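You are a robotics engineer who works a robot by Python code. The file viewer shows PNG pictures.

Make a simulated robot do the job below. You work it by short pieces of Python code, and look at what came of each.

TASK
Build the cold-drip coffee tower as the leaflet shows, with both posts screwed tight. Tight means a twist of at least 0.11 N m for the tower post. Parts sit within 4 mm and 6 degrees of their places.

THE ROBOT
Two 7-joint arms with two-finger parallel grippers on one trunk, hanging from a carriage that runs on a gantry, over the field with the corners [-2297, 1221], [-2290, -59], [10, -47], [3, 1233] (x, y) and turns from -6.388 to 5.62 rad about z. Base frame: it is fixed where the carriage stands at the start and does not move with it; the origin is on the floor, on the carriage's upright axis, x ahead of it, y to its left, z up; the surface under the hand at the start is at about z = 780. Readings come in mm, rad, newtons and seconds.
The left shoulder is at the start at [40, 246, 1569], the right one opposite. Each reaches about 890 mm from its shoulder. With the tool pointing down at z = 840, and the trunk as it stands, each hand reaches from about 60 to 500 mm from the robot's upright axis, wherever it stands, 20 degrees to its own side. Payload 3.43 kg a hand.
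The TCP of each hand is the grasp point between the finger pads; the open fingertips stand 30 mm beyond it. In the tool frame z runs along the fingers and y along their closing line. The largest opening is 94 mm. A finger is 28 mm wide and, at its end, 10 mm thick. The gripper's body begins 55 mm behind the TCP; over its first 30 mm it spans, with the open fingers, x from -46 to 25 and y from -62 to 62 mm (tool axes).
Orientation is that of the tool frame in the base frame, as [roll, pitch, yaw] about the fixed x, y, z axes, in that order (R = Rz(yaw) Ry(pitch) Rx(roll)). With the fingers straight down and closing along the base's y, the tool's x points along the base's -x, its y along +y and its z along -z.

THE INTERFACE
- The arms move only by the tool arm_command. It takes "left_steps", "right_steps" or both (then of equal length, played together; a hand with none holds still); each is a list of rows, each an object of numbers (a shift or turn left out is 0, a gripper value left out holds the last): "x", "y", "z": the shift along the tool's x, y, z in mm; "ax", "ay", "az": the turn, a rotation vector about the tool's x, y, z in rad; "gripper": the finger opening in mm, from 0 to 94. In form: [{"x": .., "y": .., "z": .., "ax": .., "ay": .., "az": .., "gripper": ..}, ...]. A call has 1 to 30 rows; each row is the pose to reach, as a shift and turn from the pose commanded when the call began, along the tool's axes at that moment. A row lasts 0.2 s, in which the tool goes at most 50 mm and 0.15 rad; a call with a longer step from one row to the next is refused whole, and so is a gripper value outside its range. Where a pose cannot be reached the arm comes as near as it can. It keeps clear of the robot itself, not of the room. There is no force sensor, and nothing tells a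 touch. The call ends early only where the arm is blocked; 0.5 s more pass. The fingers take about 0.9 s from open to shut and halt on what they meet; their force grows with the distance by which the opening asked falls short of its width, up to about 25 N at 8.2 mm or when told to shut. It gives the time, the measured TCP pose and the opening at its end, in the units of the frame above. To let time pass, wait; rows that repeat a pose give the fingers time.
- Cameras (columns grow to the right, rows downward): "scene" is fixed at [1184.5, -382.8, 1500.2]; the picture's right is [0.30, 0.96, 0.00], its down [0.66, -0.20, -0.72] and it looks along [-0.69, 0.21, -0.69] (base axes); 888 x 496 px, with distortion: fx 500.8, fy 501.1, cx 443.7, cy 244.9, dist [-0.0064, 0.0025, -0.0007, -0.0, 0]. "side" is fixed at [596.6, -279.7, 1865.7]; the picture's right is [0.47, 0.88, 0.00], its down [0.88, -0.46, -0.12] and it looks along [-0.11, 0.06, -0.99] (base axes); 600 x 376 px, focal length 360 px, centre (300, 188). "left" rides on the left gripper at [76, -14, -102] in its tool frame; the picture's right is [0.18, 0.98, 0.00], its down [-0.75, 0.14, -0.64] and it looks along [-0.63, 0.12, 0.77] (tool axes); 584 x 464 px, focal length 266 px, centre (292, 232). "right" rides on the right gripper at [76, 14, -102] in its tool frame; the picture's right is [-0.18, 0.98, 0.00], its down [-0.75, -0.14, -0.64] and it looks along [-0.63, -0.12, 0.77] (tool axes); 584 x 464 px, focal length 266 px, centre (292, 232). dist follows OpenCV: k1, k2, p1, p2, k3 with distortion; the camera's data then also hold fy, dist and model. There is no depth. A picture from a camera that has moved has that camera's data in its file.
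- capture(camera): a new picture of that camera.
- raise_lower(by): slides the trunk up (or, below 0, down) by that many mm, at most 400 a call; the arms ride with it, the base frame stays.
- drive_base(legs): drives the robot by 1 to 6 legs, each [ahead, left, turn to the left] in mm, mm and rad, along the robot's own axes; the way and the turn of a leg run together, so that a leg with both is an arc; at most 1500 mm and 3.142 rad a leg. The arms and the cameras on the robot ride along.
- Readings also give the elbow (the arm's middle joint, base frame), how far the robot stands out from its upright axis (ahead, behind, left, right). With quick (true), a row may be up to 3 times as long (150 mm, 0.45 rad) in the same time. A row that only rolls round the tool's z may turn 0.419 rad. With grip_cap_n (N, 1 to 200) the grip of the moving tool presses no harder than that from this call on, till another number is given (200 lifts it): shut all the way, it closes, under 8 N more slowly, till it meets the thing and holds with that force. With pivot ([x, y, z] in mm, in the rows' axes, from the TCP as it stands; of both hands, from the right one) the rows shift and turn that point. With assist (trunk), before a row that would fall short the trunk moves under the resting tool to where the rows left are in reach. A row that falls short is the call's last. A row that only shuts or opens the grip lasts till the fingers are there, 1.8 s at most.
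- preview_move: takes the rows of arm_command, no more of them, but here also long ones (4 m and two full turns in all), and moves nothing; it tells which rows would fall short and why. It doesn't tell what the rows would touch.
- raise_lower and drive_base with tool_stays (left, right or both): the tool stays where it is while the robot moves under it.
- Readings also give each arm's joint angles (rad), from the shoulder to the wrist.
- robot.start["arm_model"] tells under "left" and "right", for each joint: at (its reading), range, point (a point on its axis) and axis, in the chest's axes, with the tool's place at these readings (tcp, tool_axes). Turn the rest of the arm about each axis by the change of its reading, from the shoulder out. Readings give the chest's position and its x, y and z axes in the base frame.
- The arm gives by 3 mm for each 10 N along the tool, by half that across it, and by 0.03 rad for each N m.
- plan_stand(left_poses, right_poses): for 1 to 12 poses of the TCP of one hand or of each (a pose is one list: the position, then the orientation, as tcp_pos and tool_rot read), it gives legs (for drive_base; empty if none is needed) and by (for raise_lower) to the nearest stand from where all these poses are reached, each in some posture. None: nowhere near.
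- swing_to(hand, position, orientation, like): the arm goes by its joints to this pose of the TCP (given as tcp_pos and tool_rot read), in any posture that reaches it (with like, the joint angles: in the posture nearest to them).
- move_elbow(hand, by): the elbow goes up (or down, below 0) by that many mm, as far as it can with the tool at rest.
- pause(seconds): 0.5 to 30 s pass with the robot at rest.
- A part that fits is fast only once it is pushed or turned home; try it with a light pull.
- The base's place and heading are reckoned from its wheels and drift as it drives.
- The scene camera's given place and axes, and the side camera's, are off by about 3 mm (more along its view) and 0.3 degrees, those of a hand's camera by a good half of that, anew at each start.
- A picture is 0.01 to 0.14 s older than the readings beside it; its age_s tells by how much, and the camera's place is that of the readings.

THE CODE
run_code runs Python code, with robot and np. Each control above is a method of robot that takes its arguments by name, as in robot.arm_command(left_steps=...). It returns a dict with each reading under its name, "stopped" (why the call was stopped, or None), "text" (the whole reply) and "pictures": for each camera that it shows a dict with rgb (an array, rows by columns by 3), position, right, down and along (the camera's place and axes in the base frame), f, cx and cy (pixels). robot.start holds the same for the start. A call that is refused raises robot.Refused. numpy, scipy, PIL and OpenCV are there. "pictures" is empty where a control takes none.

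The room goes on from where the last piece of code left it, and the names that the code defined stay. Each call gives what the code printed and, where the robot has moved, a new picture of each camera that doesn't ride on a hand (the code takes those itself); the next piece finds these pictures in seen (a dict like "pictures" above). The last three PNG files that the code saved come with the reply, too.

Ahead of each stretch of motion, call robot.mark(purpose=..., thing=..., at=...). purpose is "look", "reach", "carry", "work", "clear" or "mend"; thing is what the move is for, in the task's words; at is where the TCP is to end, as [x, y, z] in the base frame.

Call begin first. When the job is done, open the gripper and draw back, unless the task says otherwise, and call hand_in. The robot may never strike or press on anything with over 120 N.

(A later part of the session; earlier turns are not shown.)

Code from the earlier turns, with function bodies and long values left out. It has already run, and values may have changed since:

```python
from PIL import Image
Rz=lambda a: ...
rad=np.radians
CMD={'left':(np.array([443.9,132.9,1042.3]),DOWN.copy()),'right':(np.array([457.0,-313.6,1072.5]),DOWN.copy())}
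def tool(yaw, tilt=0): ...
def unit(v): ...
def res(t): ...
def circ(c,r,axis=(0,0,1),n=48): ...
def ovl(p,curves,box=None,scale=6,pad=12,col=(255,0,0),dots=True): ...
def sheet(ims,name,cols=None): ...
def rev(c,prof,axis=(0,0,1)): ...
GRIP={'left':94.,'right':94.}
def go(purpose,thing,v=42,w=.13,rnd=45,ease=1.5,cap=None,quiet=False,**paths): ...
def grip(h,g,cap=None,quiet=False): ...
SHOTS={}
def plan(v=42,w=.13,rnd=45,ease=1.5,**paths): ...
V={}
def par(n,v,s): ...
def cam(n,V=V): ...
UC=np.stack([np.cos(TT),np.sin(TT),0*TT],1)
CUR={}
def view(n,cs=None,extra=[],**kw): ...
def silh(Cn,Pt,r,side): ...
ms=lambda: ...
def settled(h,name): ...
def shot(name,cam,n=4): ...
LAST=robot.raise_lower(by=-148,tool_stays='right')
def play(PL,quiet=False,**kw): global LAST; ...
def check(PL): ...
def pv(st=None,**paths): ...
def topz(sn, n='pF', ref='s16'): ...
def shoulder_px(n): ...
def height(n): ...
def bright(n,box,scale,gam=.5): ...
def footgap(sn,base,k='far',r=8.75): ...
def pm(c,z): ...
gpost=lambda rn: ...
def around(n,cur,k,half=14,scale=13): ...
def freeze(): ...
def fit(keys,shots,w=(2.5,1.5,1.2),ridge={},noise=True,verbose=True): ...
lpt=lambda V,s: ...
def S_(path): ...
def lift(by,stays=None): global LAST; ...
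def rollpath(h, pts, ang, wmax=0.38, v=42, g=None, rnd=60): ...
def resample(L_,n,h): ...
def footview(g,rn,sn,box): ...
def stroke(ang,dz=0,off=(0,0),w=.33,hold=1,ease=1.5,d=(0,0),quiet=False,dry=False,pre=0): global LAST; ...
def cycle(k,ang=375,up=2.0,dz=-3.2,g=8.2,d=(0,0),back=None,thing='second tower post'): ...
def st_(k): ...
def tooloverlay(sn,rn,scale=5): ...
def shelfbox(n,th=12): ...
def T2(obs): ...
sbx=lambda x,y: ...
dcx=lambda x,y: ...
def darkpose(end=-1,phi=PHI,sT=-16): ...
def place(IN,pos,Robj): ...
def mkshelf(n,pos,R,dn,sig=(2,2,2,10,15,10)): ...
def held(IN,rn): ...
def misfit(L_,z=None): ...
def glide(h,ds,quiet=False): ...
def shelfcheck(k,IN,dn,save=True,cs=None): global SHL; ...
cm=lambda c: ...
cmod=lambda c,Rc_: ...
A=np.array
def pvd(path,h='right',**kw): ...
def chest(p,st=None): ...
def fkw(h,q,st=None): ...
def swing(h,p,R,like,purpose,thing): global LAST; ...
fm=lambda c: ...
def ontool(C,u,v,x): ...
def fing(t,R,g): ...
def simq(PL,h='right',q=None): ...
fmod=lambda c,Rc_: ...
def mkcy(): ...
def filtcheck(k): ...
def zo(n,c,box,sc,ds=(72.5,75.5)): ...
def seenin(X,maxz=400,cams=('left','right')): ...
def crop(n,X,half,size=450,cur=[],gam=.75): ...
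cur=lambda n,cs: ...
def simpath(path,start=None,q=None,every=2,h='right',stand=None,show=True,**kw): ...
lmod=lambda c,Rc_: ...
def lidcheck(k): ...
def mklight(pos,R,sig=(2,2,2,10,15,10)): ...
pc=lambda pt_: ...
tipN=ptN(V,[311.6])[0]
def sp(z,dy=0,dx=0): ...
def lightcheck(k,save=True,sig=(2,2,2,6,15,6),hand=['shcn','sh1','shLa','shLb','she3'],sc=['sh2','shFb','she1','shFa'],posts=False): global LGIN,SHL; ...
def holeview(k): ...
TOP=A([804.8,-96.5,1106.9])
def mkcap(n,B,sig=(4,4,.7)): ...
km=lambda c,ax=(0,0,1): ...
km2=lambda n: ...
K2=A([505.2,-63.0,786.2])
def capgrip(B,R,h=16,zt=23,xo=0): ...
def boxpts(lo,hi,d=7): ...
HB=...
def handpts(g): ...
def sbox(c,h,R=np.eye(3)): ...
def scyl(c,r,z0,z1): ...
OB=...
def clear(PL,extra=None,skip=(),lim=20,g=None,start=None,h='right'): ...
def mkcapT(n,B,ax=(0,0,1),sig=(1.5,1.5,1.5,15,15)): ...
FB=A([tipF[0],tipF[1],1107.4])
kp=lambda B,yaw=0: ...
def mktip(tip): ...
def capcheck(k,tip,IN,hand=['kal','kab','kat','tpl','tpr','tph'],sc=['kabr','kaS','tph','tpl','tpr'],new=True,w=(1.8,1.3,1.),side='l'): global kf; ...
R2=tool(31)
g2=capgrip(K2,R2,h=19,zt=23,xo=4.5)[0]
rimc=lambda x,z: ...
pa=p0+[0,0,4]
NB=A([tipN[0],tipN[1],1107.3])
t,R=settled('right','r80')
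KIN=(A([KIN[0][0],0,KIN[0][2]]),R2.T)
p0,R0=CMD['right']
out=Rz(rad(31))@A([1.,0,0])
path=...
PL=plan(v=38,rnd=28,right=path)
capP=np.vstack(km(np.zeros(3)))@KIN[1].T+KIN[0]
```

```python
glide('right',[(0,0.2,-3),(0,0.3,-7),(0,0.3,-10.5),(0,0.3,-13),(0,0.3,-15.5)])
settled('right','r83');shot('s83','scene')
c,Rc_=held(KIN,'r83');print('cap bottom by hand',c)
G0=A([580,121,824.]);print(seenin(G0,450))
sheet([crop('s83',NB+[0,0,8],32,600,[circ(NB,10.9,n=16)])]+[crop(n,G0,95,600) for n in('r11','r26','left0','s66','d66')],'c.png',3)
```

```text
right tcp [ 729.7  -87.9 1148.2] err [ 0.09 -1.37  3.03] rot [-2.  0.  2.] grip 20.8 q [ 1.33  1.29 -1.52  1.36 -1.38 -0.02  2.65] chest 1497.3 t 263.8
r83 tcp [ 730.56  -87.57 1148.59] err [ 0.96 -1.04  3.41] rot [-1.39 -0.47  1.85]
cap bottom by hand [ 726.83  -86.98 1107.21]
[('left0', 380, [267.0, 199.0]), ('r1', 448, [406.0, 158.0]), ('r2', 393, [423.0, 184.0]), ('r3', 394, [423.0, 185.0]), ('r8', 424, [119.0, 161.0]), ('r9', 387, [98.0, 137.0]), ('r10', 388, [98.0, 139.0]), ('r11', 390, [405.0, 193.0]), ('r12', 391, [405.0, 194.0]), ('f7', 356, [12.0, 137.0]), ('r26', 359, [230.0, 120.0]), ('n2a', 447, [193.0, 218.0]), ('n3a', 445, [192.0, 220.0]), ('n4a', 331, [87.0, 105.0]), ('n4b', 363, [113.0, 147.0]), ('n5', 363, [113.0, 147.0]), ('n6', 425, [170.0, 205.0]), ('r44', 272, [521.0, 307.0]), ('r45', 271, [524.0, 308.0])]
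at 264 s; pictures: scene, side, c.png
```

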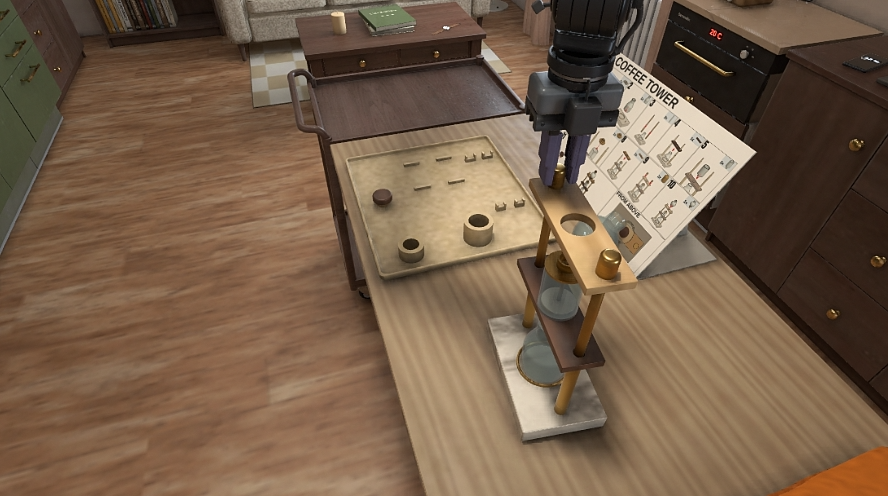

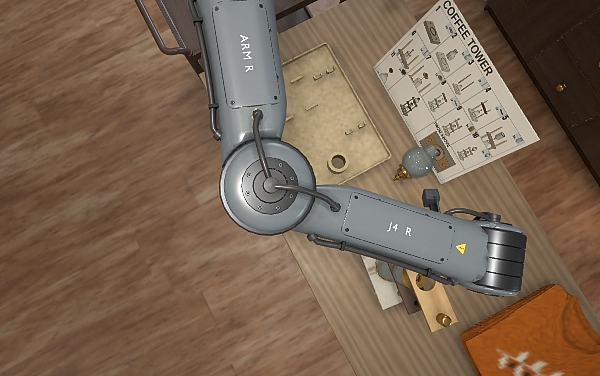

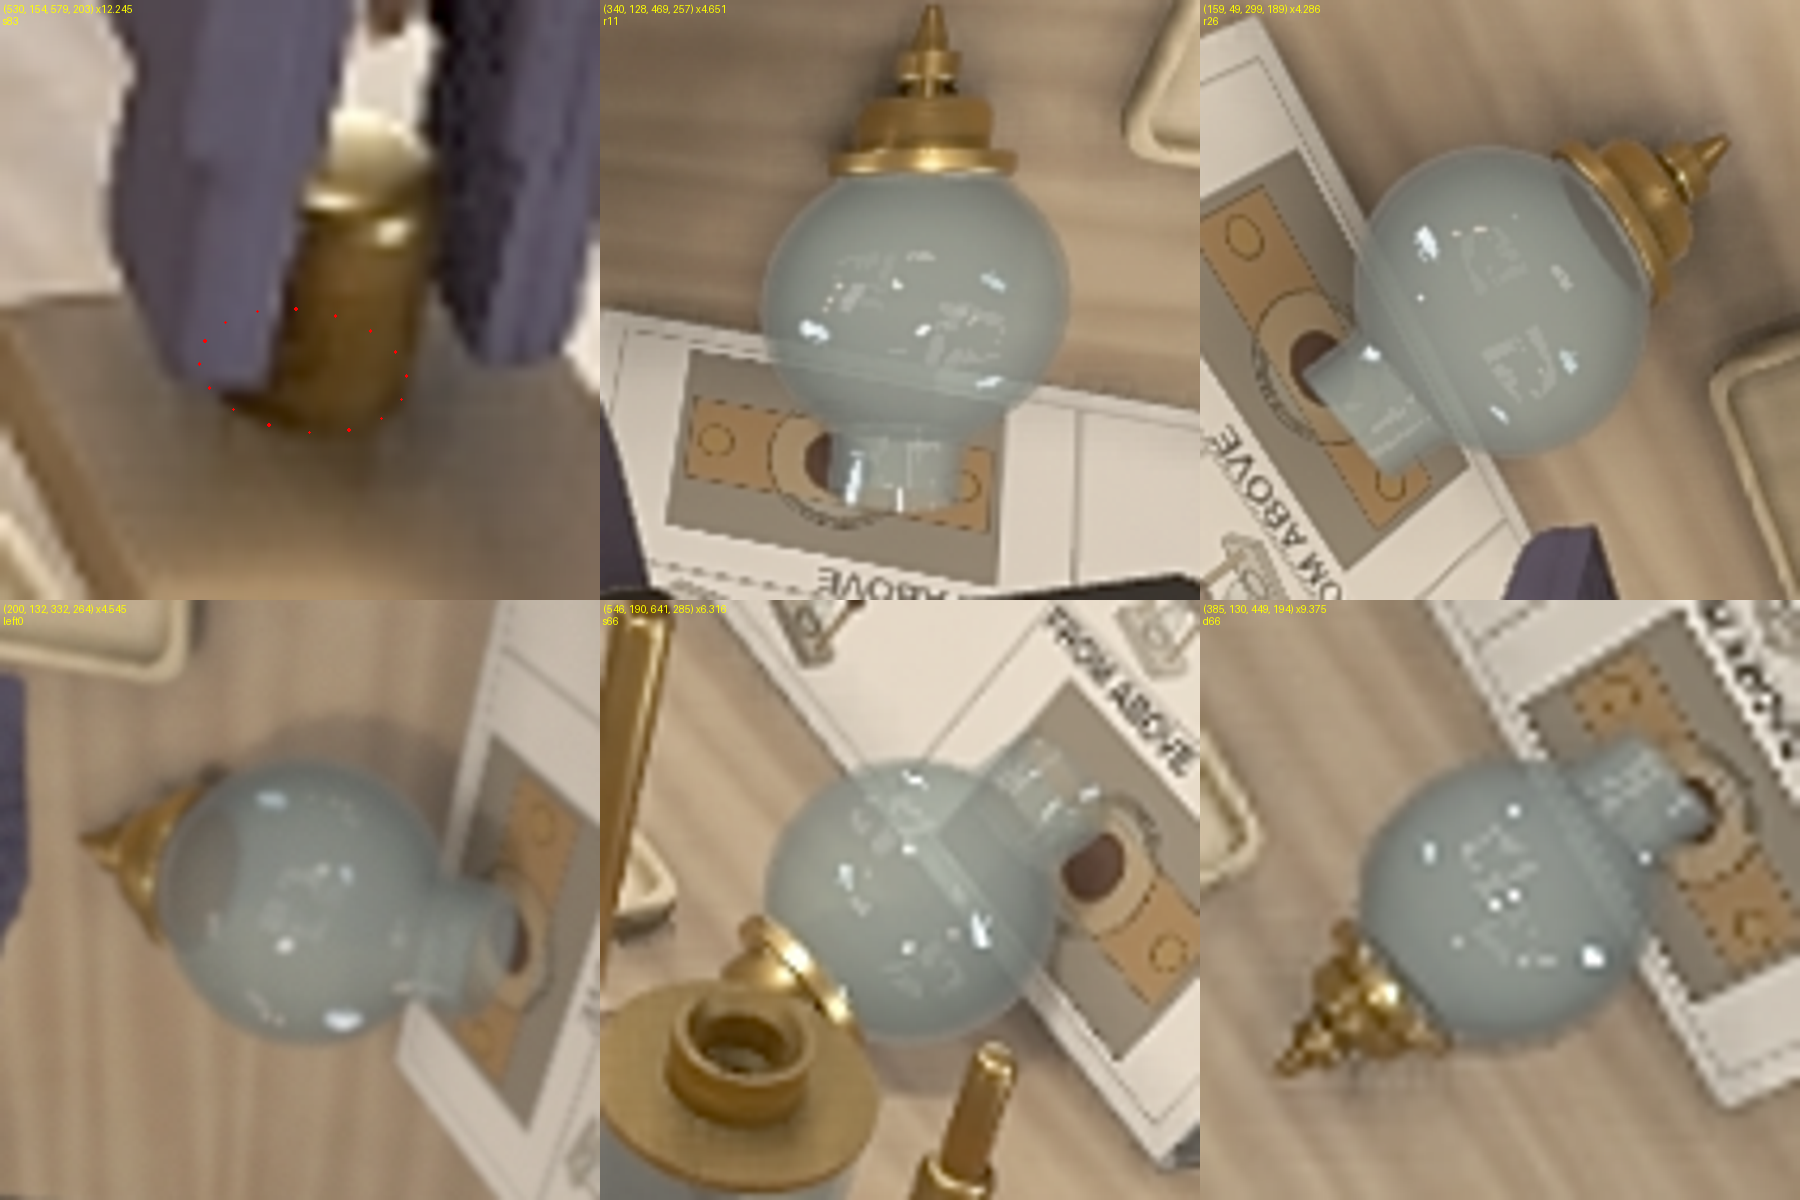

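```python
tp_=T2([('r11',340+333/4.651,128+4/4.651),('r26',159+527/4.286,49+135/4.286),('left0',200+80/4.545,132+238/4.545),('d66',385+78/9.375,130+476/9.375)]);print(tp_)
def sph(C,c,r,a,lo=-.72,hi=.8,n=72):
    d=c-C['position'];L=np.linalg.norm(d);d/=L;X=circ(c-d*r*r/L,r*np.sqrt(1-(r/L)**2),d,n)[:-1];return X
GD=dict()
def mkglobe(c,a,sig=(3,3,3,60,60)):
    a0=unit(a);e1=unit(np.cross(a0,[0,0,1] if abs(a0[2])<.9 else [0,1,0]));e2=np.cross(a0,e1)
    par('gl',np.r_[c,0,0],sig);ax=lambda V:unit(a0+e1*V['gl'][3]/1000+e2*V['gl'][4]/1000);P=lambda V,s:V['gl'][:3]+np.outer(np.atleast_1d(s),ax(V))
    def side(V,C,s):
        c=V['gl'][:3];d=c-C['position'];L=np.linalg.norm(d);d/=L;r=V['gd'][0];u=unit(ax(V)-d*(ax(V)@d));w=np.cross(d,u);th=np.linspace(.75,2.2,20)
        return c-d*r*r/L+r*np.sqrt(1-(r/L)**2)*(np.outer(np.cos(th),u)+s*np.outer(np.sin(th),w))
    for s,k in((1,'l'),(-1,'r')):
        CUR['gs'+k]=(lambda V,C,s=s:side(V,C,s),['gl','gd'])
        CUR['gn'+k]=(lambda V,C,s=s:silh(C,P(V,np.linspace(45,60,8)),V['gd'][1],s),['gl','gd'])
        CUR['gp'+k]=(lambda V,C,s=s:silh(C,P(V,np.linspace(-53,-46,5)),V['gd'][2],s),['gl','gd'])
        CUR['gv'+k]=(lambda V,C,s=s:silh(C,P(V,np.linspace(-69,-64,5)),V['gd'][3],s),['gl','gd'])
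    return ax,P
par('gd',[43,17.5,19.5,8.5],[2,2,2,2])
gax,gP=mkglobe(G0,G0-tp_[0])
fit(['gl','gd'],{n:['gsl','gsr'] for n in('r11','r26','left0','s66','d66')},w=(3,2,1.2),noise=False)
c=V['gl'][:3].copy();print(c,unit(c-tp_[0]),np.linalg.norm(c-tp_[0]))
gax,gP=mkglobe(c,c-tp_[0],(1,1,1,15,15))
fit(['gl','gd'],{**{n:['gsl','gsr','gnl','gnr','gpl','gpr'] for n in('r11','r26')},'left0':['gsl','gsr'],'s66':['gsl','gsr','gnl','gnr'],'d66':['gsl','gsr','gnl','gnr']},w=(2,1.2),noise=False)
GC=V['gl'][:3].copy();GA=gax(V);print(GC,GA,np.degrees([np.arctan2(GA[1],GA[0]),np.arcsin(GA[2])]))
prof=[(-87,.5),(-71,8.5),(-63,8.5),(-57,19.5),(-43,19.5),(-43,27),(-36,27),(40,17.5),(64,17.5)]
gm=lambda c,a:[x[::3] for x in rev(c,prof,a)]
sheet([crop(n,GC-GA*12,88,640,gm(GC,GA)+[CUR[k][0](V,cam(n)) for k in('gsl','gsr')]) for n in('r11','r26','left0','s66','d66','r45')],'c.png',3)
```

```text
(array([593.81,  43.28, 782.82]), [array([-0.2,  0. ]), array([-0.3,  1.1]), array([-0. ,  0.1]), array([-0.2,  0.4])])
{'left0:gsr': (14, 0.78), 'd66:gsl': (17, 0.44)}
gl [578.65 122.07 824.58  -7.79  -6.13] +- [ 0.09  0.17  0.2  53.67 58.46]
gd [44.8 17.5 19.5  8.5] +- [0.07 2.   2.   2.  ]
[578.65 122.07 824.58] [-0.17  0.87  0.46] 90.45526611155428
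{'r11:gsl': (17, 0.42), 'r11:gsr': (20, 0.41), 'r11:gnl': (8, 0.42), 'r26:gnr': (8, 0.78), 'r26:gpr': (4, 0.64), 'left0:gsr': (15, 0.68), 's66:gsl': (16, 0.49), 's66:gsr': (20, 0.5), 'd66:gsl': (19, 0.47), 'd66:gnl': (8, 0.45), 'd66:gnr': (6, 0.5)}
gl [579.04 122.32 824.41  17.39 -11.11] +- [0.07 0.17 0.2  2.18 9.51]
gd [44.79 18.51 19.64  8.5 ] +- [0.07 0.08 0.13 2.  ]
[579.04 122.32 824.41] [-0.15  0.87  0.47] [99.76 28.13]
at 264 s; pictures: c.png
```

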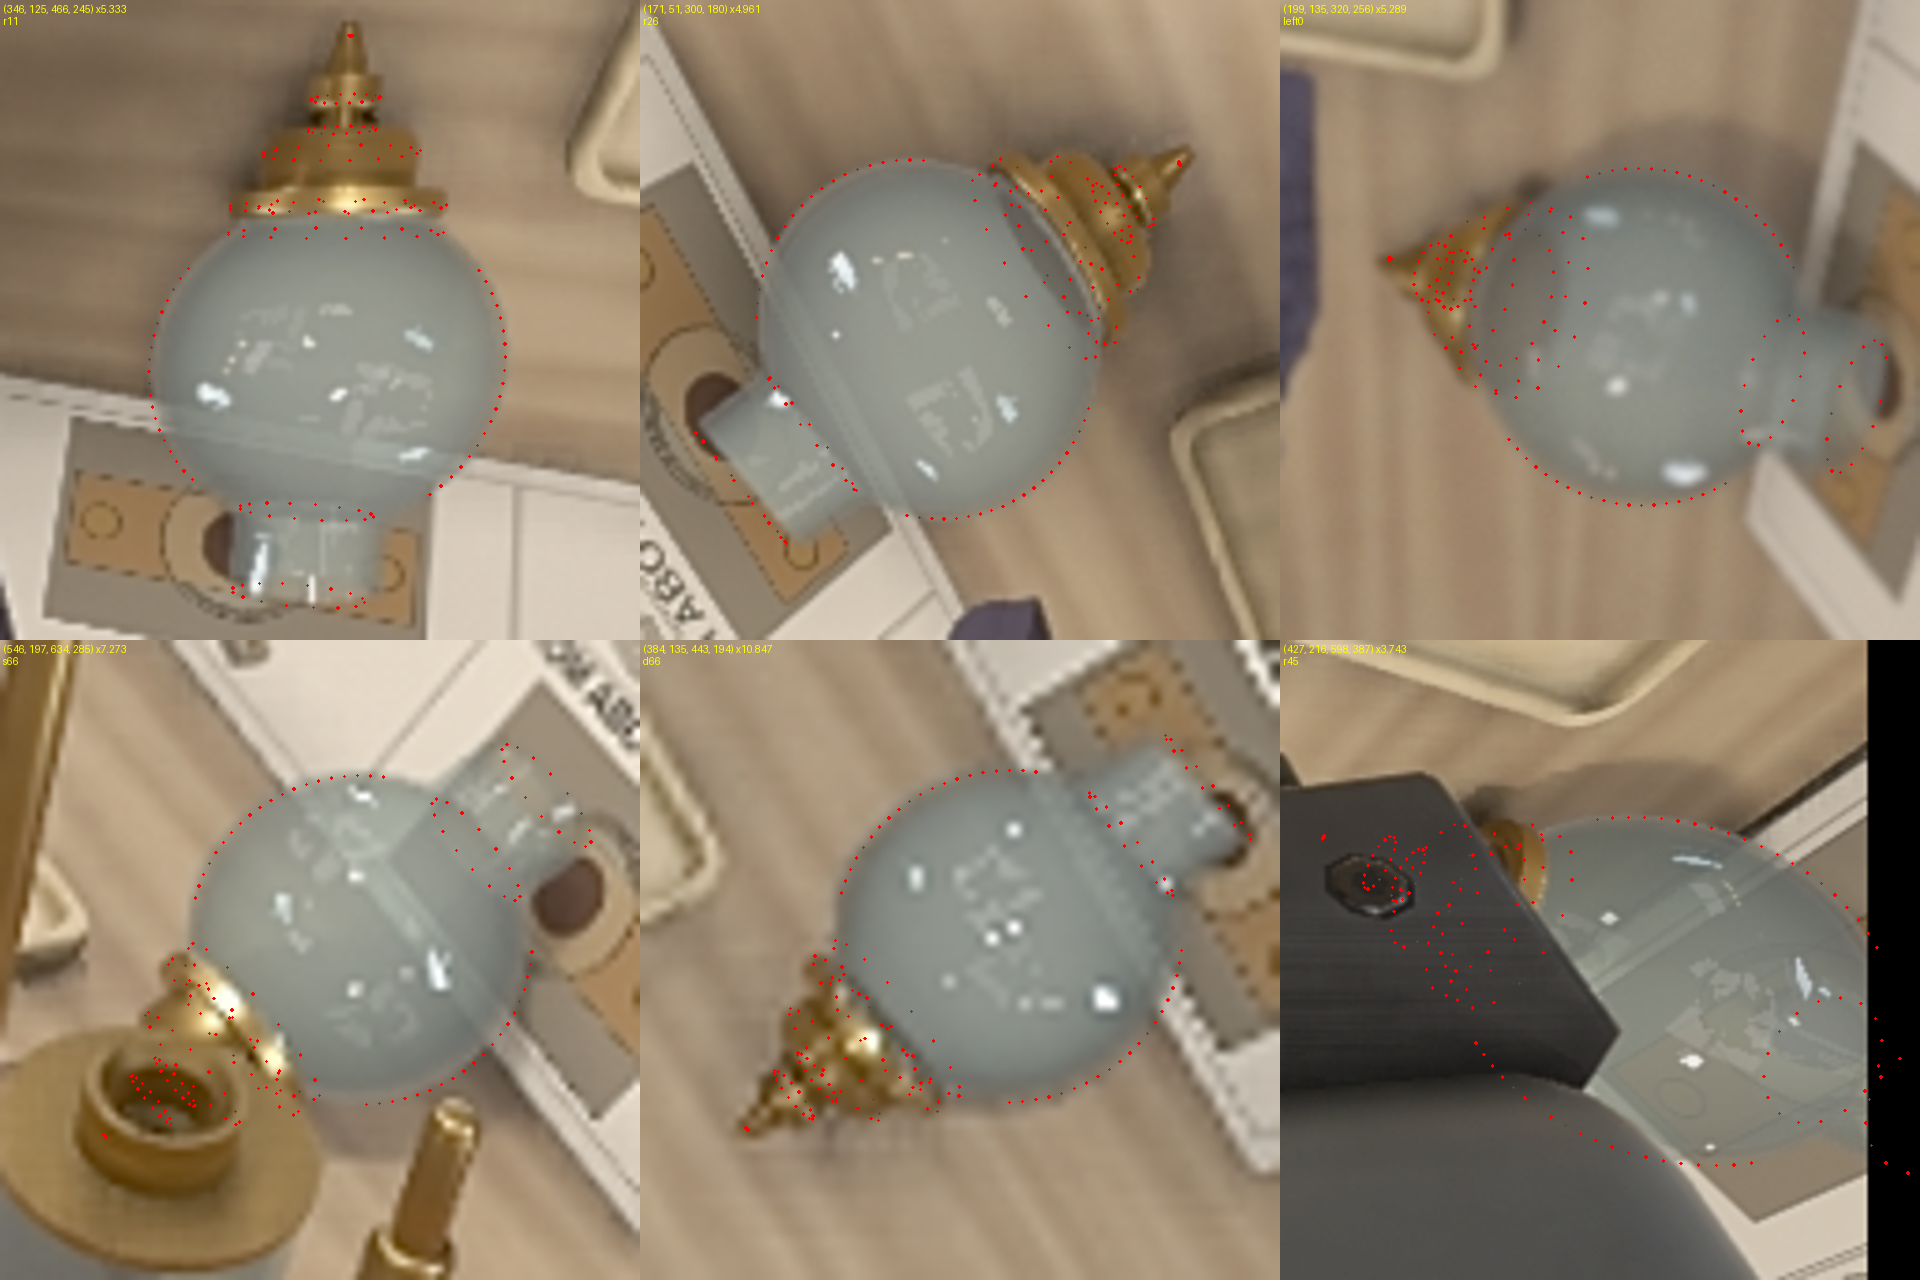

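```python
r11=lambda u,v:('r11',340+u/4.651,128+v/4.651);r26=lambda u,v:('r26',159+u/4.286,49+v/4.286);d66=lambda u,v:('d66',385+u/9.375,130+v/9.375);s66=lambda u,v:('s66',546+u/6.316,190+v/6.316)
LR=T2([r11(92,350),r26(95,152),d66(495,400),s66(520,460)]);UL=T2([r11(395,585),r26(172,570),d66(465,15),s66(470,82)]);LL=T2([r26(270,465),d66(320,108)])
print(LR,UL,LL,sep='\n');print([OB['leaflet'](x[0][None])[0] for x in(LR,UL,LL)])
HB['body']=np.vstack([boxpts((-46,-62,-100),(25,62,-55)),boxpts((-48,-48,-200),(48,48,-100),12)])
OB['capN']=scyl(NB,11,1107,1135);OB['globe']=lambda P:np.linalg.norm(P-GC,axis=1)-44.8
yawG=np.degrees(np.arctan2(GA[1],GA[0]));elG=np.degrees(np.arcsin(GA[2]))
def globegrip(tilt,s=57.5,zt=21.5,c=None,a=None):
    c=GC if c is None else c;a=GA if a is None else a
    R=tool(np.degrees(np.arctan2(a[1],a[0])),tilt);return c+a*s-R[:,2]*zt,R
for tl in(28,20,10,0):
    gp,Rg=globegrip(tl);o=[]
    for g in(37,52):
        W=handpts(g)['fing']@Rg.T+gp;o+=[OB['globe'](W).min(),OB['leaflet'](W).min()]
    print(tl,gp,np.round(o,1),OB['leaflet'](HB['body']@Rg.T+gp).min().round(1))
```

```text
(array([635.12, 171.13, 794.43]), [array([0.2, 0.5]), array([0.6, 0.8]), array([0. , 0.4]), array([0.1, 0.2])])
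(array([525.05, 199.59, 854.35]), [array([ 1.4, -1.2]), array([-3.6,  0. ]), array([0.4, 0.2]), array([-1.7, -0. ])])
(array([524.44, 171.14, 791.11]), [array([-0.1,  0. ]), array([-0.,  0.])])
[np.float64(1.8460668592358385), np.float64(7.520290330427397), np.float64(0.16327459094665864)]
28 [572.15 162.34 870.5 ] [ 2.5 11.4  5.9 10.3] 61.6
20 [571.69 165.04 871.72] [ 1.9 10.4  5.4  9.3] 50.3
10 [571.07 168.61 872.69] [0.9 9.7 4.5 8.6] 35.4
0 [570.44 172.29 873.02] [0.5 9.4 4.1 8.3] 20.1
at 264 s; pictures: none, as the robot has not moved
```

```python
gp,Rg=globegrip(26)
p0,R0=CMD['right'];keep=(CMD['right'],GRIP['right']);pa=p0+[0,0,3];CMD['right']=(pa,R0);GRIP['right']=34.
path=[(pa+[0,0,42],R0,34),(A([640,-40,1180.]),tool(20,5),54),(A([590,70,1060.]),tool(70,18),54),(gp-Rg[:,2]*95,Rg,54),(gp-Rg[:,2]*50,Rg,54),(gp,Rg,54)]
PL,q=simpath(path,every=2,v=42,rnd=30);clear(PL,lim=25);CMD['right'],GRIP['right']=keep;print(res(check(PL)[1]))
# globe frame: z = axis (up the neck), y = closing line
Gf=np.stack([np.cross(Rg[:,1],GA),Rg[:,1],GA],1);GIN=(Rg.T@(GC-gp),Rg.T@Gf)
def gpose(c,yaw,el):  # el: elevation of the globe's axis
    a=Rz(rad(yaw))@A([np.cos(rad(el)),0,np.sin(rad(el))]);y=Rz(rad(yaw))@A([0,1.,0]);return place(GIN,A(c,float),np.stack([np.cross(y,a),y,a],1))
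print(gpose(GC,yawG,elG)[0]-gp)
prof=[(-91,.5),(-78,5),(-77,8.5),(-70,8.5),(-62,19.3),(-55,19.3),(-47.5,19.3),(-47.5,27),(-41,27)]+[(s,np.sqrt(44.8**2-s*s)) for s in range(-35,41,8)]+[(50,18.5),(63.5,18.5)]
globeP=np.vstack(rev(np.zeros(3),prof))@GIN[1].T+GIN[0]
SEAT=TOP+[0,0,48]
for yf in(25,45):
  back=[gpose(GC+[1,-6,22],yawG,elG+3),gpose(GC+[0,-50,130],90,62),gpose([640,30,1130],65,90),gpose(SEAT+[-20,75,62],yf+5,90),gpose(SEAT+[0,5,60],yf,90),gpose(SEAT+[0,0,30],yf,90),gpose(SEAT,yf,90)]
  PL2,q2=simpath(back,start=(gp,Rg),q=q,every=2,rnd=35,v=36);clear(PL2,globeP,skip=('globe',),g=37,start=(gp,Rg),lim=25)
  al=PL['right'][::3]+PL['right'][-1:]+PL2['right'];print(len(al),res(pv(None,right=[x[:2] for x in al[-30:]])))
```

```text
[ 716.  -79. 1187.] [ 1.54  1.32 -1.67  1.47 -1.44 -0.01  2.67] [ 153. -567.   -7.] 0.0
   [ 674.  -58. 1184.] [ 1.53  1.36 -1.67  1.69 -1.4  -0.07  2.6 ] [ 141. -571.   -7.] 0.1
   [ 640.  -34. 1171.] [ 1.51  1.36 -1.69  1.84 -1.34 -0.13  2.49] [ 140. -571.  -10.] 0.1
   [ 624.   -4. 1141.] [ 1.45  1.33 -1.73  1.87 -1.18 -0.2   2.3 ] [ 150. -567.  -18.] 0.1
   [ 610.   27. 1107.] [ 1.38  1.28 -1.77  1.86 -1.01 -0.25  2.07] [ 164. -562.  -30.] 0.0
   [ 596.   57. 1074.] [ 1.32  1.21 -1.81  1.82 -0.84 -0.27  1.81] [ 181. -553.  -43.] 0.0
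   [ 587.   84. 1033.] [ 1.25  1.13 -1.86  1.72 -0.66 -0.21  1.53] [ 199. -540.  -62.] 0.0
   [582. 108. 985.] [ 1.17  1.02 -1.9   1.55 -0.49 -0.06  1.27] [ 222. -520.  -88.] 0.0
   [576. 140. 919.] [ 1.07  0.83 -1.93  1.27 -0.36  0.07  1.13] [ 254. -476. -131.] 0.0
   [572. 163. 871.] [ 0.98  0.66 -1.93  1.03 -0.31  0.14  1.13] [ 270. -431. -169.] 0.0
    ('fing', 'capN') (4.1, 1, [730.0, -87.0, 1152.0])
    ('fing', 'globe') (6.4, 20, [572.0, 163.0, 871.0])
    ('fing', 'leaflet') (9.9, 20, [572.0, 163.0, 871.0])
    ('fing', 'tipN') (11.0, 1, [730.0, -87.0, 1152.0])
    ('fing', 'light') (15.1, 1, [730.0, -87.0, 1152.0])
ok
[0. 0. 0.]
   [574. 144. 913.] [ 0.98  0.85 -1.9   1.25 -0.2   0.12  1.1 ] [ 239. -481. -145.] 0.0
   [577. 110. 967.] [ 0.9   1.07 -1.84  1.47  0.06  0.16  1.09] [ 182. -530. -123.] 0.0
   [ 583.   78. 1025.] [ 0.8   1.24 -1.8   1.6   0.35  0.23  1.12] [ 135. -556. -103.] 0.0
   [ 600.   52. 1087.] [ 0.73  1.36 -1.78  1.72  0.62  0.19  1.16] [ 102. -571.  -80.] 0.0
   [ 619.   26. 1150.] [ 0.67  1.45 -1.77  1.82  0.87  0.12  1.21] [  80. -579.  -60.] 0.0
   [ 655.    3. 1203.] [ 0.67  1.51 -1.75  1.89  1.02 -0.03  1.24] [  67. -583.  -43.] 0.0
   [ 711.  -15. 1240.] [ 0.73  1.56 -1.69  1.93  0.98 -0.29  1.27] [  60. -585.  -28.] 0.0
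   [ 764.  -42. 1272.] [ 0.79  1.59 -1.63  1.91  0.91 -0.53  1.31] [  56. -586.  -19.] 0.0
   [ 785. -103. 1260.] [ 0.75  1.63 -1.67  1.84  0.97 -0.53  1.39] [  44. -586.   -9.] 0.0
   [ 785. -106. 1213.] [ 0.7   1.53 -1.73  1.72  1.07 -0.52  1.4 ] [  66. -583.  -38.] 0.0
    ('held', 'light') (-5.2, 20, [785.0, -106.0, 1222.0])
    ('held', 'table') (-2.6, 1, [572.0, 162.0, 874.0])
    ('held', 'leaflet') (12.8, 1, [572.0, 162.0, 874.0])
    ('fing', 'leaflet') (13.3, 1, [572.0, 162.0, 874.0])
    ('held', 'trim') (13.9, 1, [572.0, 162.0, 874.0])
    ('held', 'cyl') (14.9, 20, [785.0, -106.0, 1213.0])
    ('cam', 'light') (18.6, 20, [785.0, -106.0, 1213.0])
    ('held', 'tray') (18.7, 1, [572.0, 162.0, 874.0])
28 ok
   [574. 143. 913.] [ 0.98  0.85 -1.9   1.25 -0.2   0.12  1.1 ] [ 239. -482. -145.] 0.0
   [577. 110. 968.] [ 0.9   1.08 -1.84  1.47  0.07  0.17  1.09] [ 182. -530. -123.] 0.0
   [ 583.   77. 1026.] [ 0.8   1.24 -1.8   1.6   0.36  0.23  1.12] [ 134. -557. -102.] 0.0
   [ 601.   51. 1089.] [ 0.72  1.36 -1.78  1.73  0.62  0.19  1.16] [ 101. -571.  -79.] 0.0
   [ 620.   26. 1151.] [ 0.67  1.45 -1.77  1.82  0.88  0.12  1.21] [  80. -579.  -60.] 0.0
   [ 657.    2. 1204.] [ 0.68  1.53 -1.74  1.86  0.99  0.05  1.28] [  65. -583.  -39.] 0.1
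   [ 714.  -18. 1240.] [ 0.74  1.6  -1.68  1.83  0.9  -0.01  1.38] [  52. -586.  -18.] 0.0
   [ 769.  -47. 1272.] [ 0.79  1.65 -1.63  1.77  0.81 -0.06  1.49] [  40. -586.   -3.] 0.0
   [ 790. -109. 1260.] [ 0.75  1.68 -1.7   1.68  0.91 -0.05  1.57] [  32. -586.    2.] 0.0
   [ 790. -112. 1213.] [ 0.7   1.57 -1.76  1.55  1.02 -0.05  1.59] [  56. -585.  -28.] 0.0
    ('held', 'light') (-5.2, 20, [790.0, -112.0, 1222.0])
    ('held', 'table') (-2.6, 1, [572.0, 162.0, 874.0])
    ('held', 'leaflet') (12.8, 1, [572.0, 162.0, 874.0])
    ('fing', 'leaflet') (13.3, 1, [572.0, 162.0, 874.0])
    ('held', 'trim') (13.9, 1, [572.0, 162.0, 874.0])
    ('held', 'cyl') (14.9, 20, [790.0, -112.0, 1213.0])
    ('held', 'tray') (18.7, 1, [572.0, 162.0, 874.0])
28 ok
at 264 s; pictures: scene, side
```

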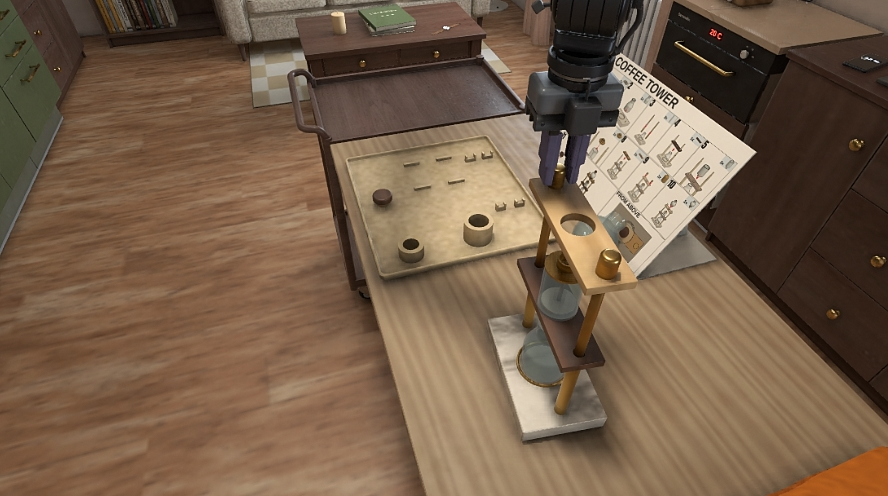

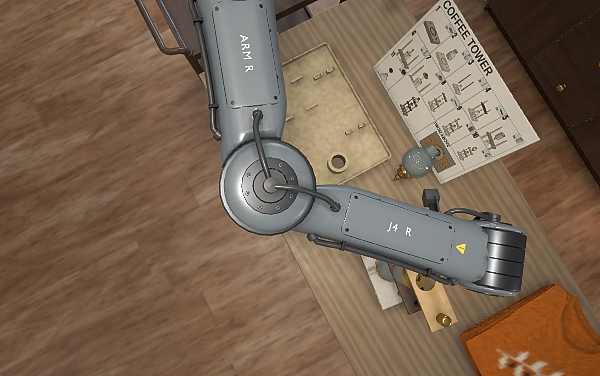

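```python
robot.mark(purpose='clear',thing='brass cap',at=[float(x) for x in pa+[0,0,42]])
play({'right':[(pa,R0,0.),(pa,R0,34.)]},True)
path=[(pa+[0,0,44],R0,34),(A([640,-40,1180.]),tool(20,5),54),(A([590,70,1060.]),tool(70,18),54),(gp-Rg[:,2]*100,Rg,54),(gp-Rg[:,2]*45,Rg,54)]
go('reach','globe',v=44,rnd=30,right=path)
t,R=settled('right','r84');shot('s84','scene');shot('d84','side')
gm=lambda c,a:[x[::3] for x in rev(c,[(-91,.5),(-62,19.3),(-47.5,27),(-41,27),(40.8,18.5),(63.5,18.5)],a)]
sheet([ovl(cam('r84'),gm(GC,GA)+[CUR[k][0](V,cam('r84')) for k in('gsl','gsr')],box=(170,0,410,280),scale=3.2),crop('s84',TOP,130,896,[x[::3] for x in km(NB)+km(FB)])],'c.png')
```

```text
right tcp [576.1 142.5 912.8] err [ 0.72 -1.06  1.51] rot [3. 1. 1.] grip 54.3 q [ 1.02  0.82 -1.86  1.24 -0.39  0.07  1.09] chest 1495.5 t 269.0
r84 tcp [575.72 142.54 912.91] err [ 0.33 -1.02  1.62] rot [ 3.01  1.1  -0.01]
at 269 s; pictures: scene, side, c.png
```

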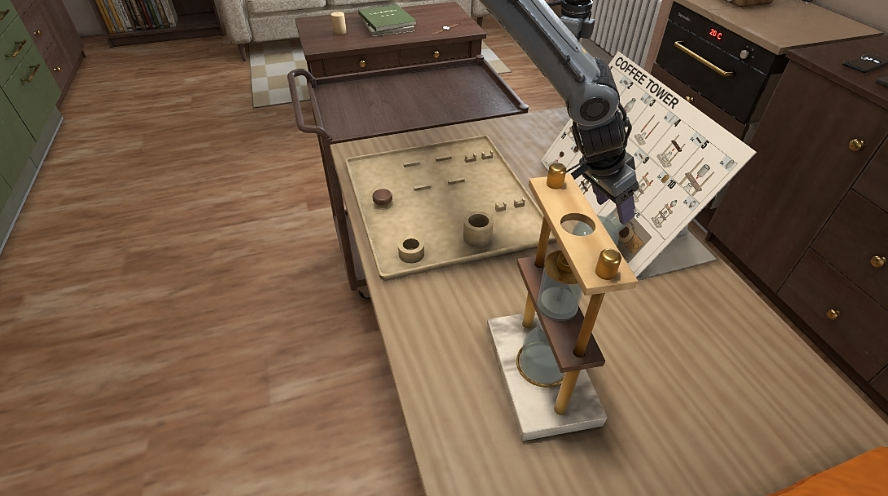

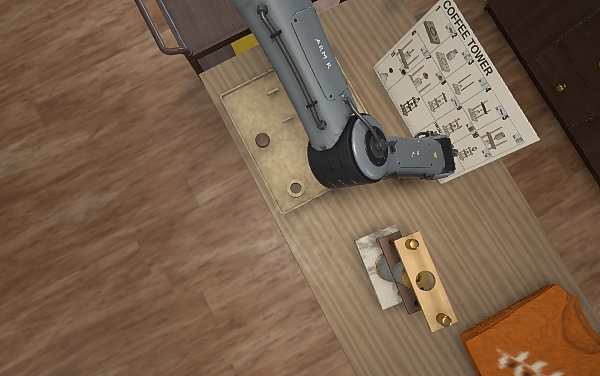

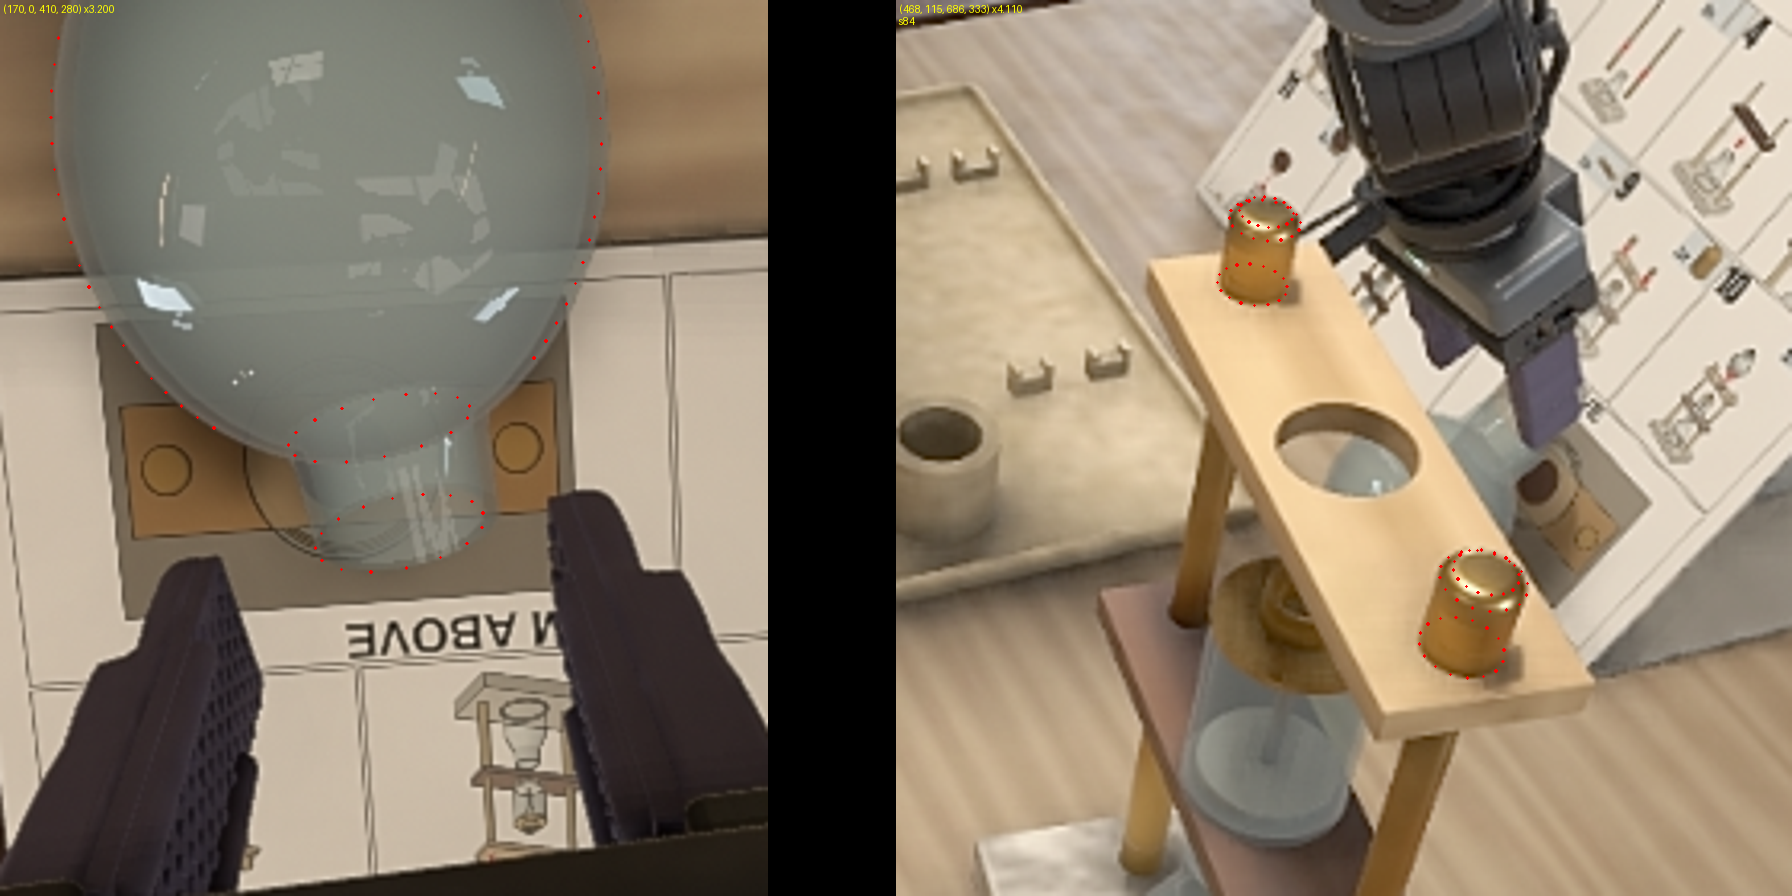

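```python
par('nr84',np.zeros(6),[1,1,1,.5,.5,.5])
for n in('r11','r26','left0'):
    if 'n'+n not in V:par('n'+n,np.zeros(6),[1,1,1,.5,.5,.5])
gax,gP=mkglobe(GC,GA,(1,1,1,20,10));par('gd',[44.8,18.6,19.5,8.5],[.3,.5,.5,1]);par('gh',[63.5],[2])
def tarc2(C,c,a,r,front,span,m):
    d=C['position']-c;u=unit(d-a*(d@a))*(1 if front else -1);w=np.cross(a,u);th=np.linspace(-span,span,m);return c+r*(np.outer(np.cos(th),u)+np.outer(np.sin(th),w))
CUR['gmo']=(lambda V,C:tarc2(C,gP(V,V['gh'][0])[0],gax(V),V['gd'][1],True,1.2,16),['gl','gd','gh'])
fit(['gl','gd','gh'],{'r84':['gsl','gsr','gnl','gnr','gmo'],**{n:['gsl','gsr','gnl','gnr','gpl','gpr'] for n in('r11','r26')},'s66':['gsl','gsr','gnl','gnr'],'d66':['gsl','gsr','gnl','gnr']},w=(2.5,1.8,1.2))
GC2=V['gl'][:3].copy();GA2=gax(V);print(GC2,GA2,np.degrees([np.arctan2(GA2[1],GA2[0]),np.arcsin(GA2[2])]),V['nr84'])
t,R=cam('r84')['tcp'];gp2,Rg2=globegrip(26,c=GC2,a=GA2);err=t-CMD['right'][0];print('true hand err',err,'new aim',gp2,gp2-gp)
sheet([view('r84',['gsl','gsr','gnl','gnr','gmo'],box=(170,0,410,280),scale=3.2)],'c.png')
```

```text
{'r11:gsl': (15, 0.46), 'r11:gnl': (8, 0.55), 'r11:gpl': (4, 0.55), 'r26:gsl': (20, 0.5), 'r26:gpr': (4, 0.64), 's66:gnl': (5, 0.77), 's66:gnr': (7, 0.44), 'd66:gsl': (18, 0.47)}
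gl [579.31 121.23 825.76   8.12 -16.45] +- [0.18 0.28 0.34 1.21 5.75]
gd [44.87 18.46 19.64  8.5 ] +- [0.08 0.06 0.14 1.  ]
gh [60.99] +- [0.2]
[579.31 121.23 825.76] [-0.14  0.86  0.49] [99.23 29.07] [ 0.97 -0.52  0.39  0.03 -0.11  0.18]
true hand err [ 1.3  -1.54  2.01] new aim [572.76 161.53 873.03] [ 0.72 -1.47  2.18]
at 269 s; pictures: c.png
```

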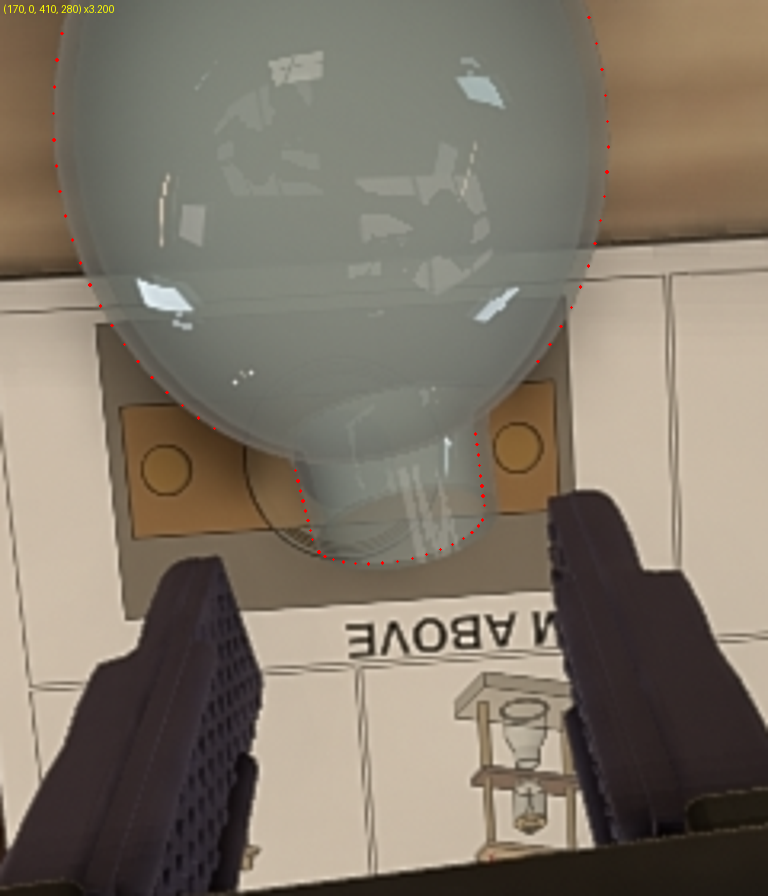

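```python
GC,GA=GC2,GA2
go('reach','globe',v=16,right=[(gp+A([-1.2,0,0.3]),Rg,54)])
t,R=settled('right','r85');shot('s85','scene')
par('nr85',np.zeros(6),[1,1,1,.5,.5,.5]);fit([],{'r85':['gsl','gsr']},w=(3,2,1.2));t,R=cam('r85')['tcp']
print('centre in tool',R.T@(GC-t),'axis',R.T@GA,V['nr85'])
gm=lambda c,a:[x[::2] for x in rev(c,[(40.3,19.8),(62,19.8)],a)]
sheet([ovl(cam('r85'),gm(GC,GA)+[CUR[k][0](V,cam('r85')) for k in('gsl','gsr')],box=(150,0,430,290),scale=3.1),crop('s85',GC+GA*50,50,896,gm(GC,GA))],'c.png')
```

```text
right tcp [571.9 161.8 872.1] err [ 1.06 -1.2   0.96] rot [ 1.  1. -1.] grip 54.3 q [ 0.94  0.69 -1.85  1.04 -0.35  0.12  1.07] chest 1495.5 t 270.3
r85 tcp [571.4  161.11 871.54] err [ 0.56 -1.89  0.4 ] rot [ 1.87  0.9  -1.4 ]
{}
centre in tool [56.14 -0.1  23.88] axis [-1.   -0.01 -0.05] [ 1.13 -0.57  0.37 -0.01 -0.01  0.01]
at 270 s; pictures: scene, side, c.png
```

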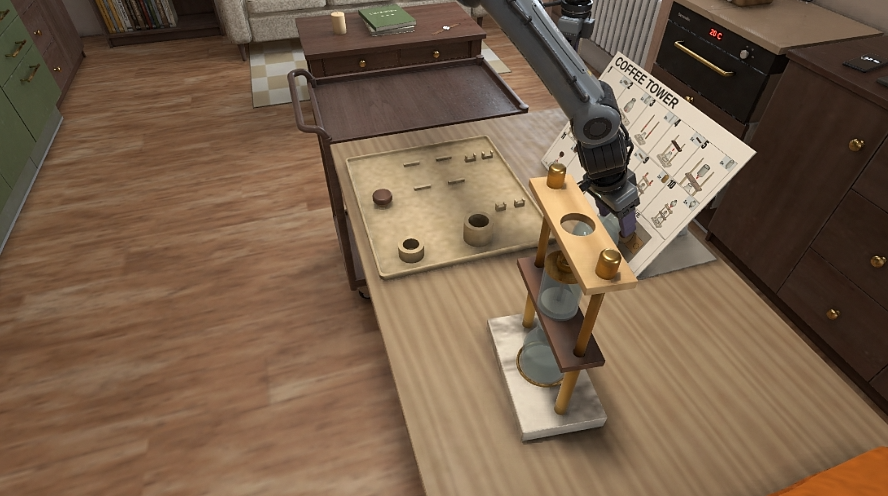

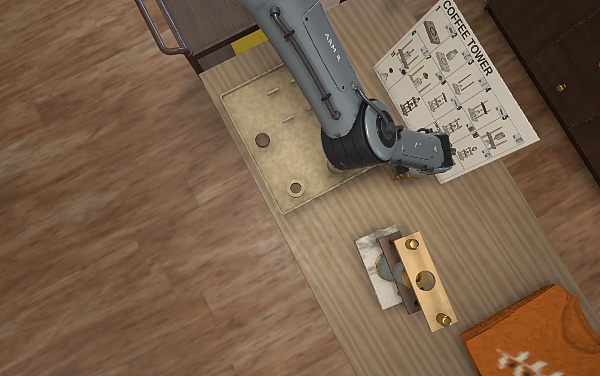

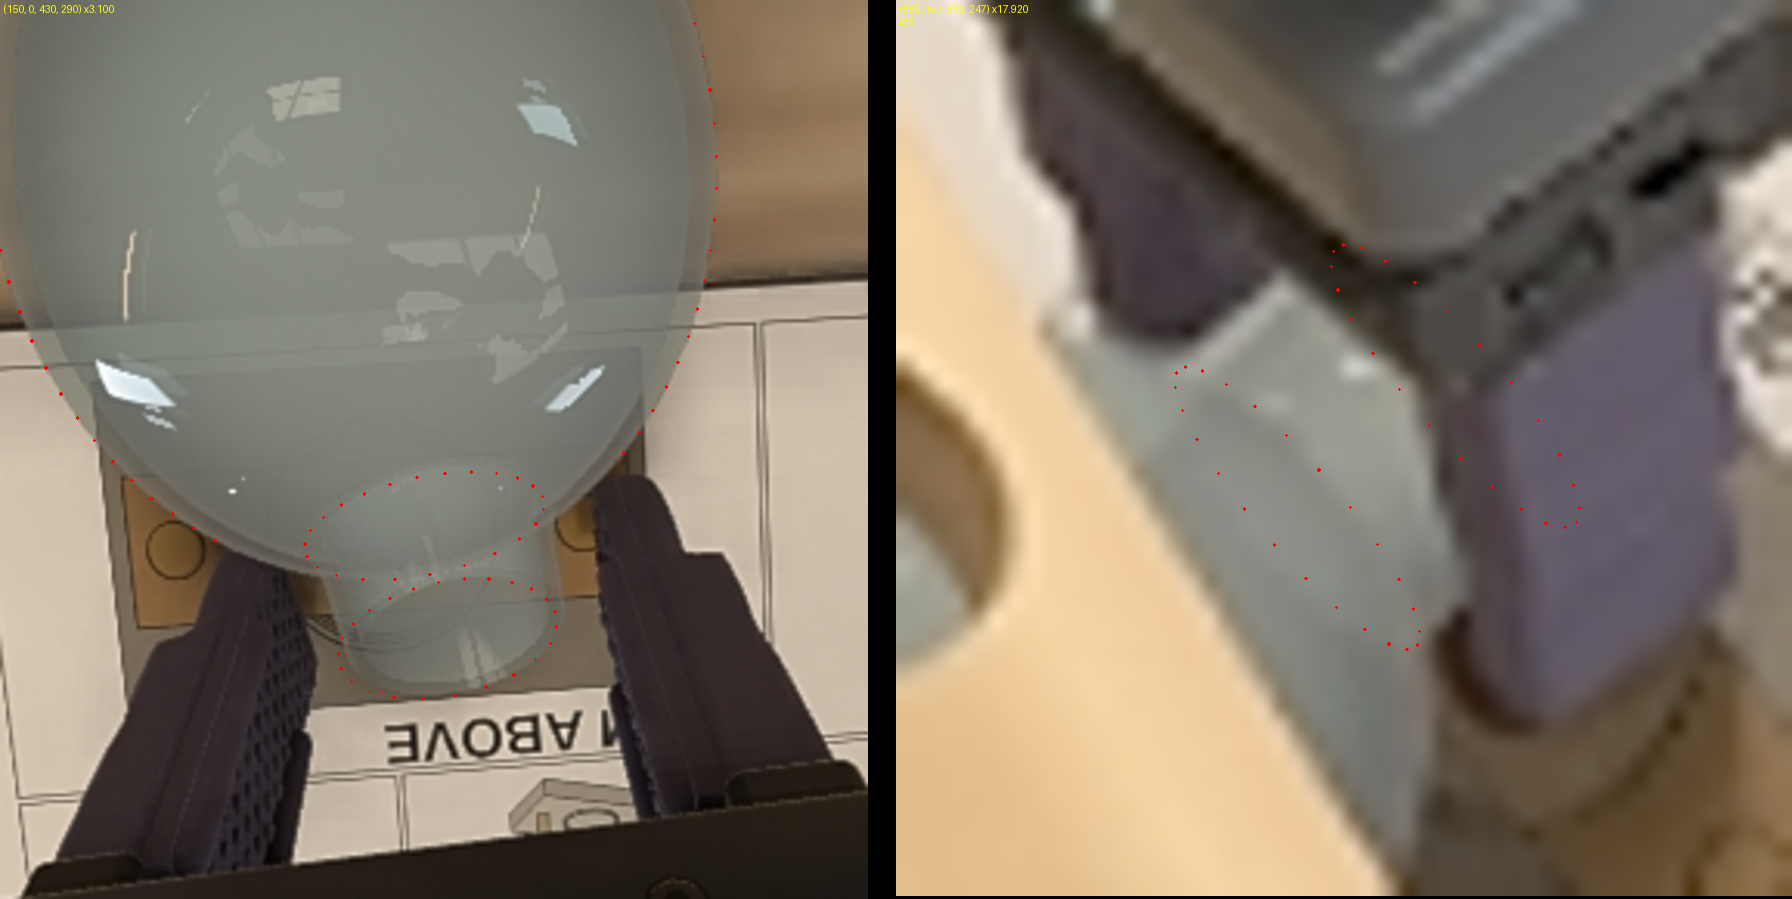

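```python
grip('right',0)
shot('r86','right');print(LAST['right_gripper_width'])
assert 34<LAST['right_gripper_width']<42
p0,R0=CMD['right']
go('carry','globe',v=12,right=[(p0+[1,-7,20],R0)])
t,R=settled('right','r87');shot('s87','scene');shot('d87','side')
ims=[Image.fromarray(SHOTS[n]['rgb']).crop((130,0,430,290)).resize((900,870),Image.BICUBIC) for n in('r86','r87')]
sheet(ims,'c.png')
```

```text
right tcp [571.7 162.2 872.2] err [ 0.86 -0.8   1.06] rot [ 1. -1. -2.] grip 41.3 q [ 0.94  0.69 -1.85  1.04 -0.35  0.12  1.07] chest 1495.5 t 271.5
41.3
right tcp [572.9 154.2 890.8] err [ 1.06 -1.8  -0.34] rot [ 3.  2. -2.] grip 41.3 q [ 0.97  0.75 -1.84  1.14 -0.38  0.09  1.07] chest 1495.5 t 272.6
r87 tcp [572.74 154.21 891.88] err [ 0.9  -1.79  0.74] rot [ 3.45  0.9  -2.14]
at 273 s; pictures: scene, side, c.png
```

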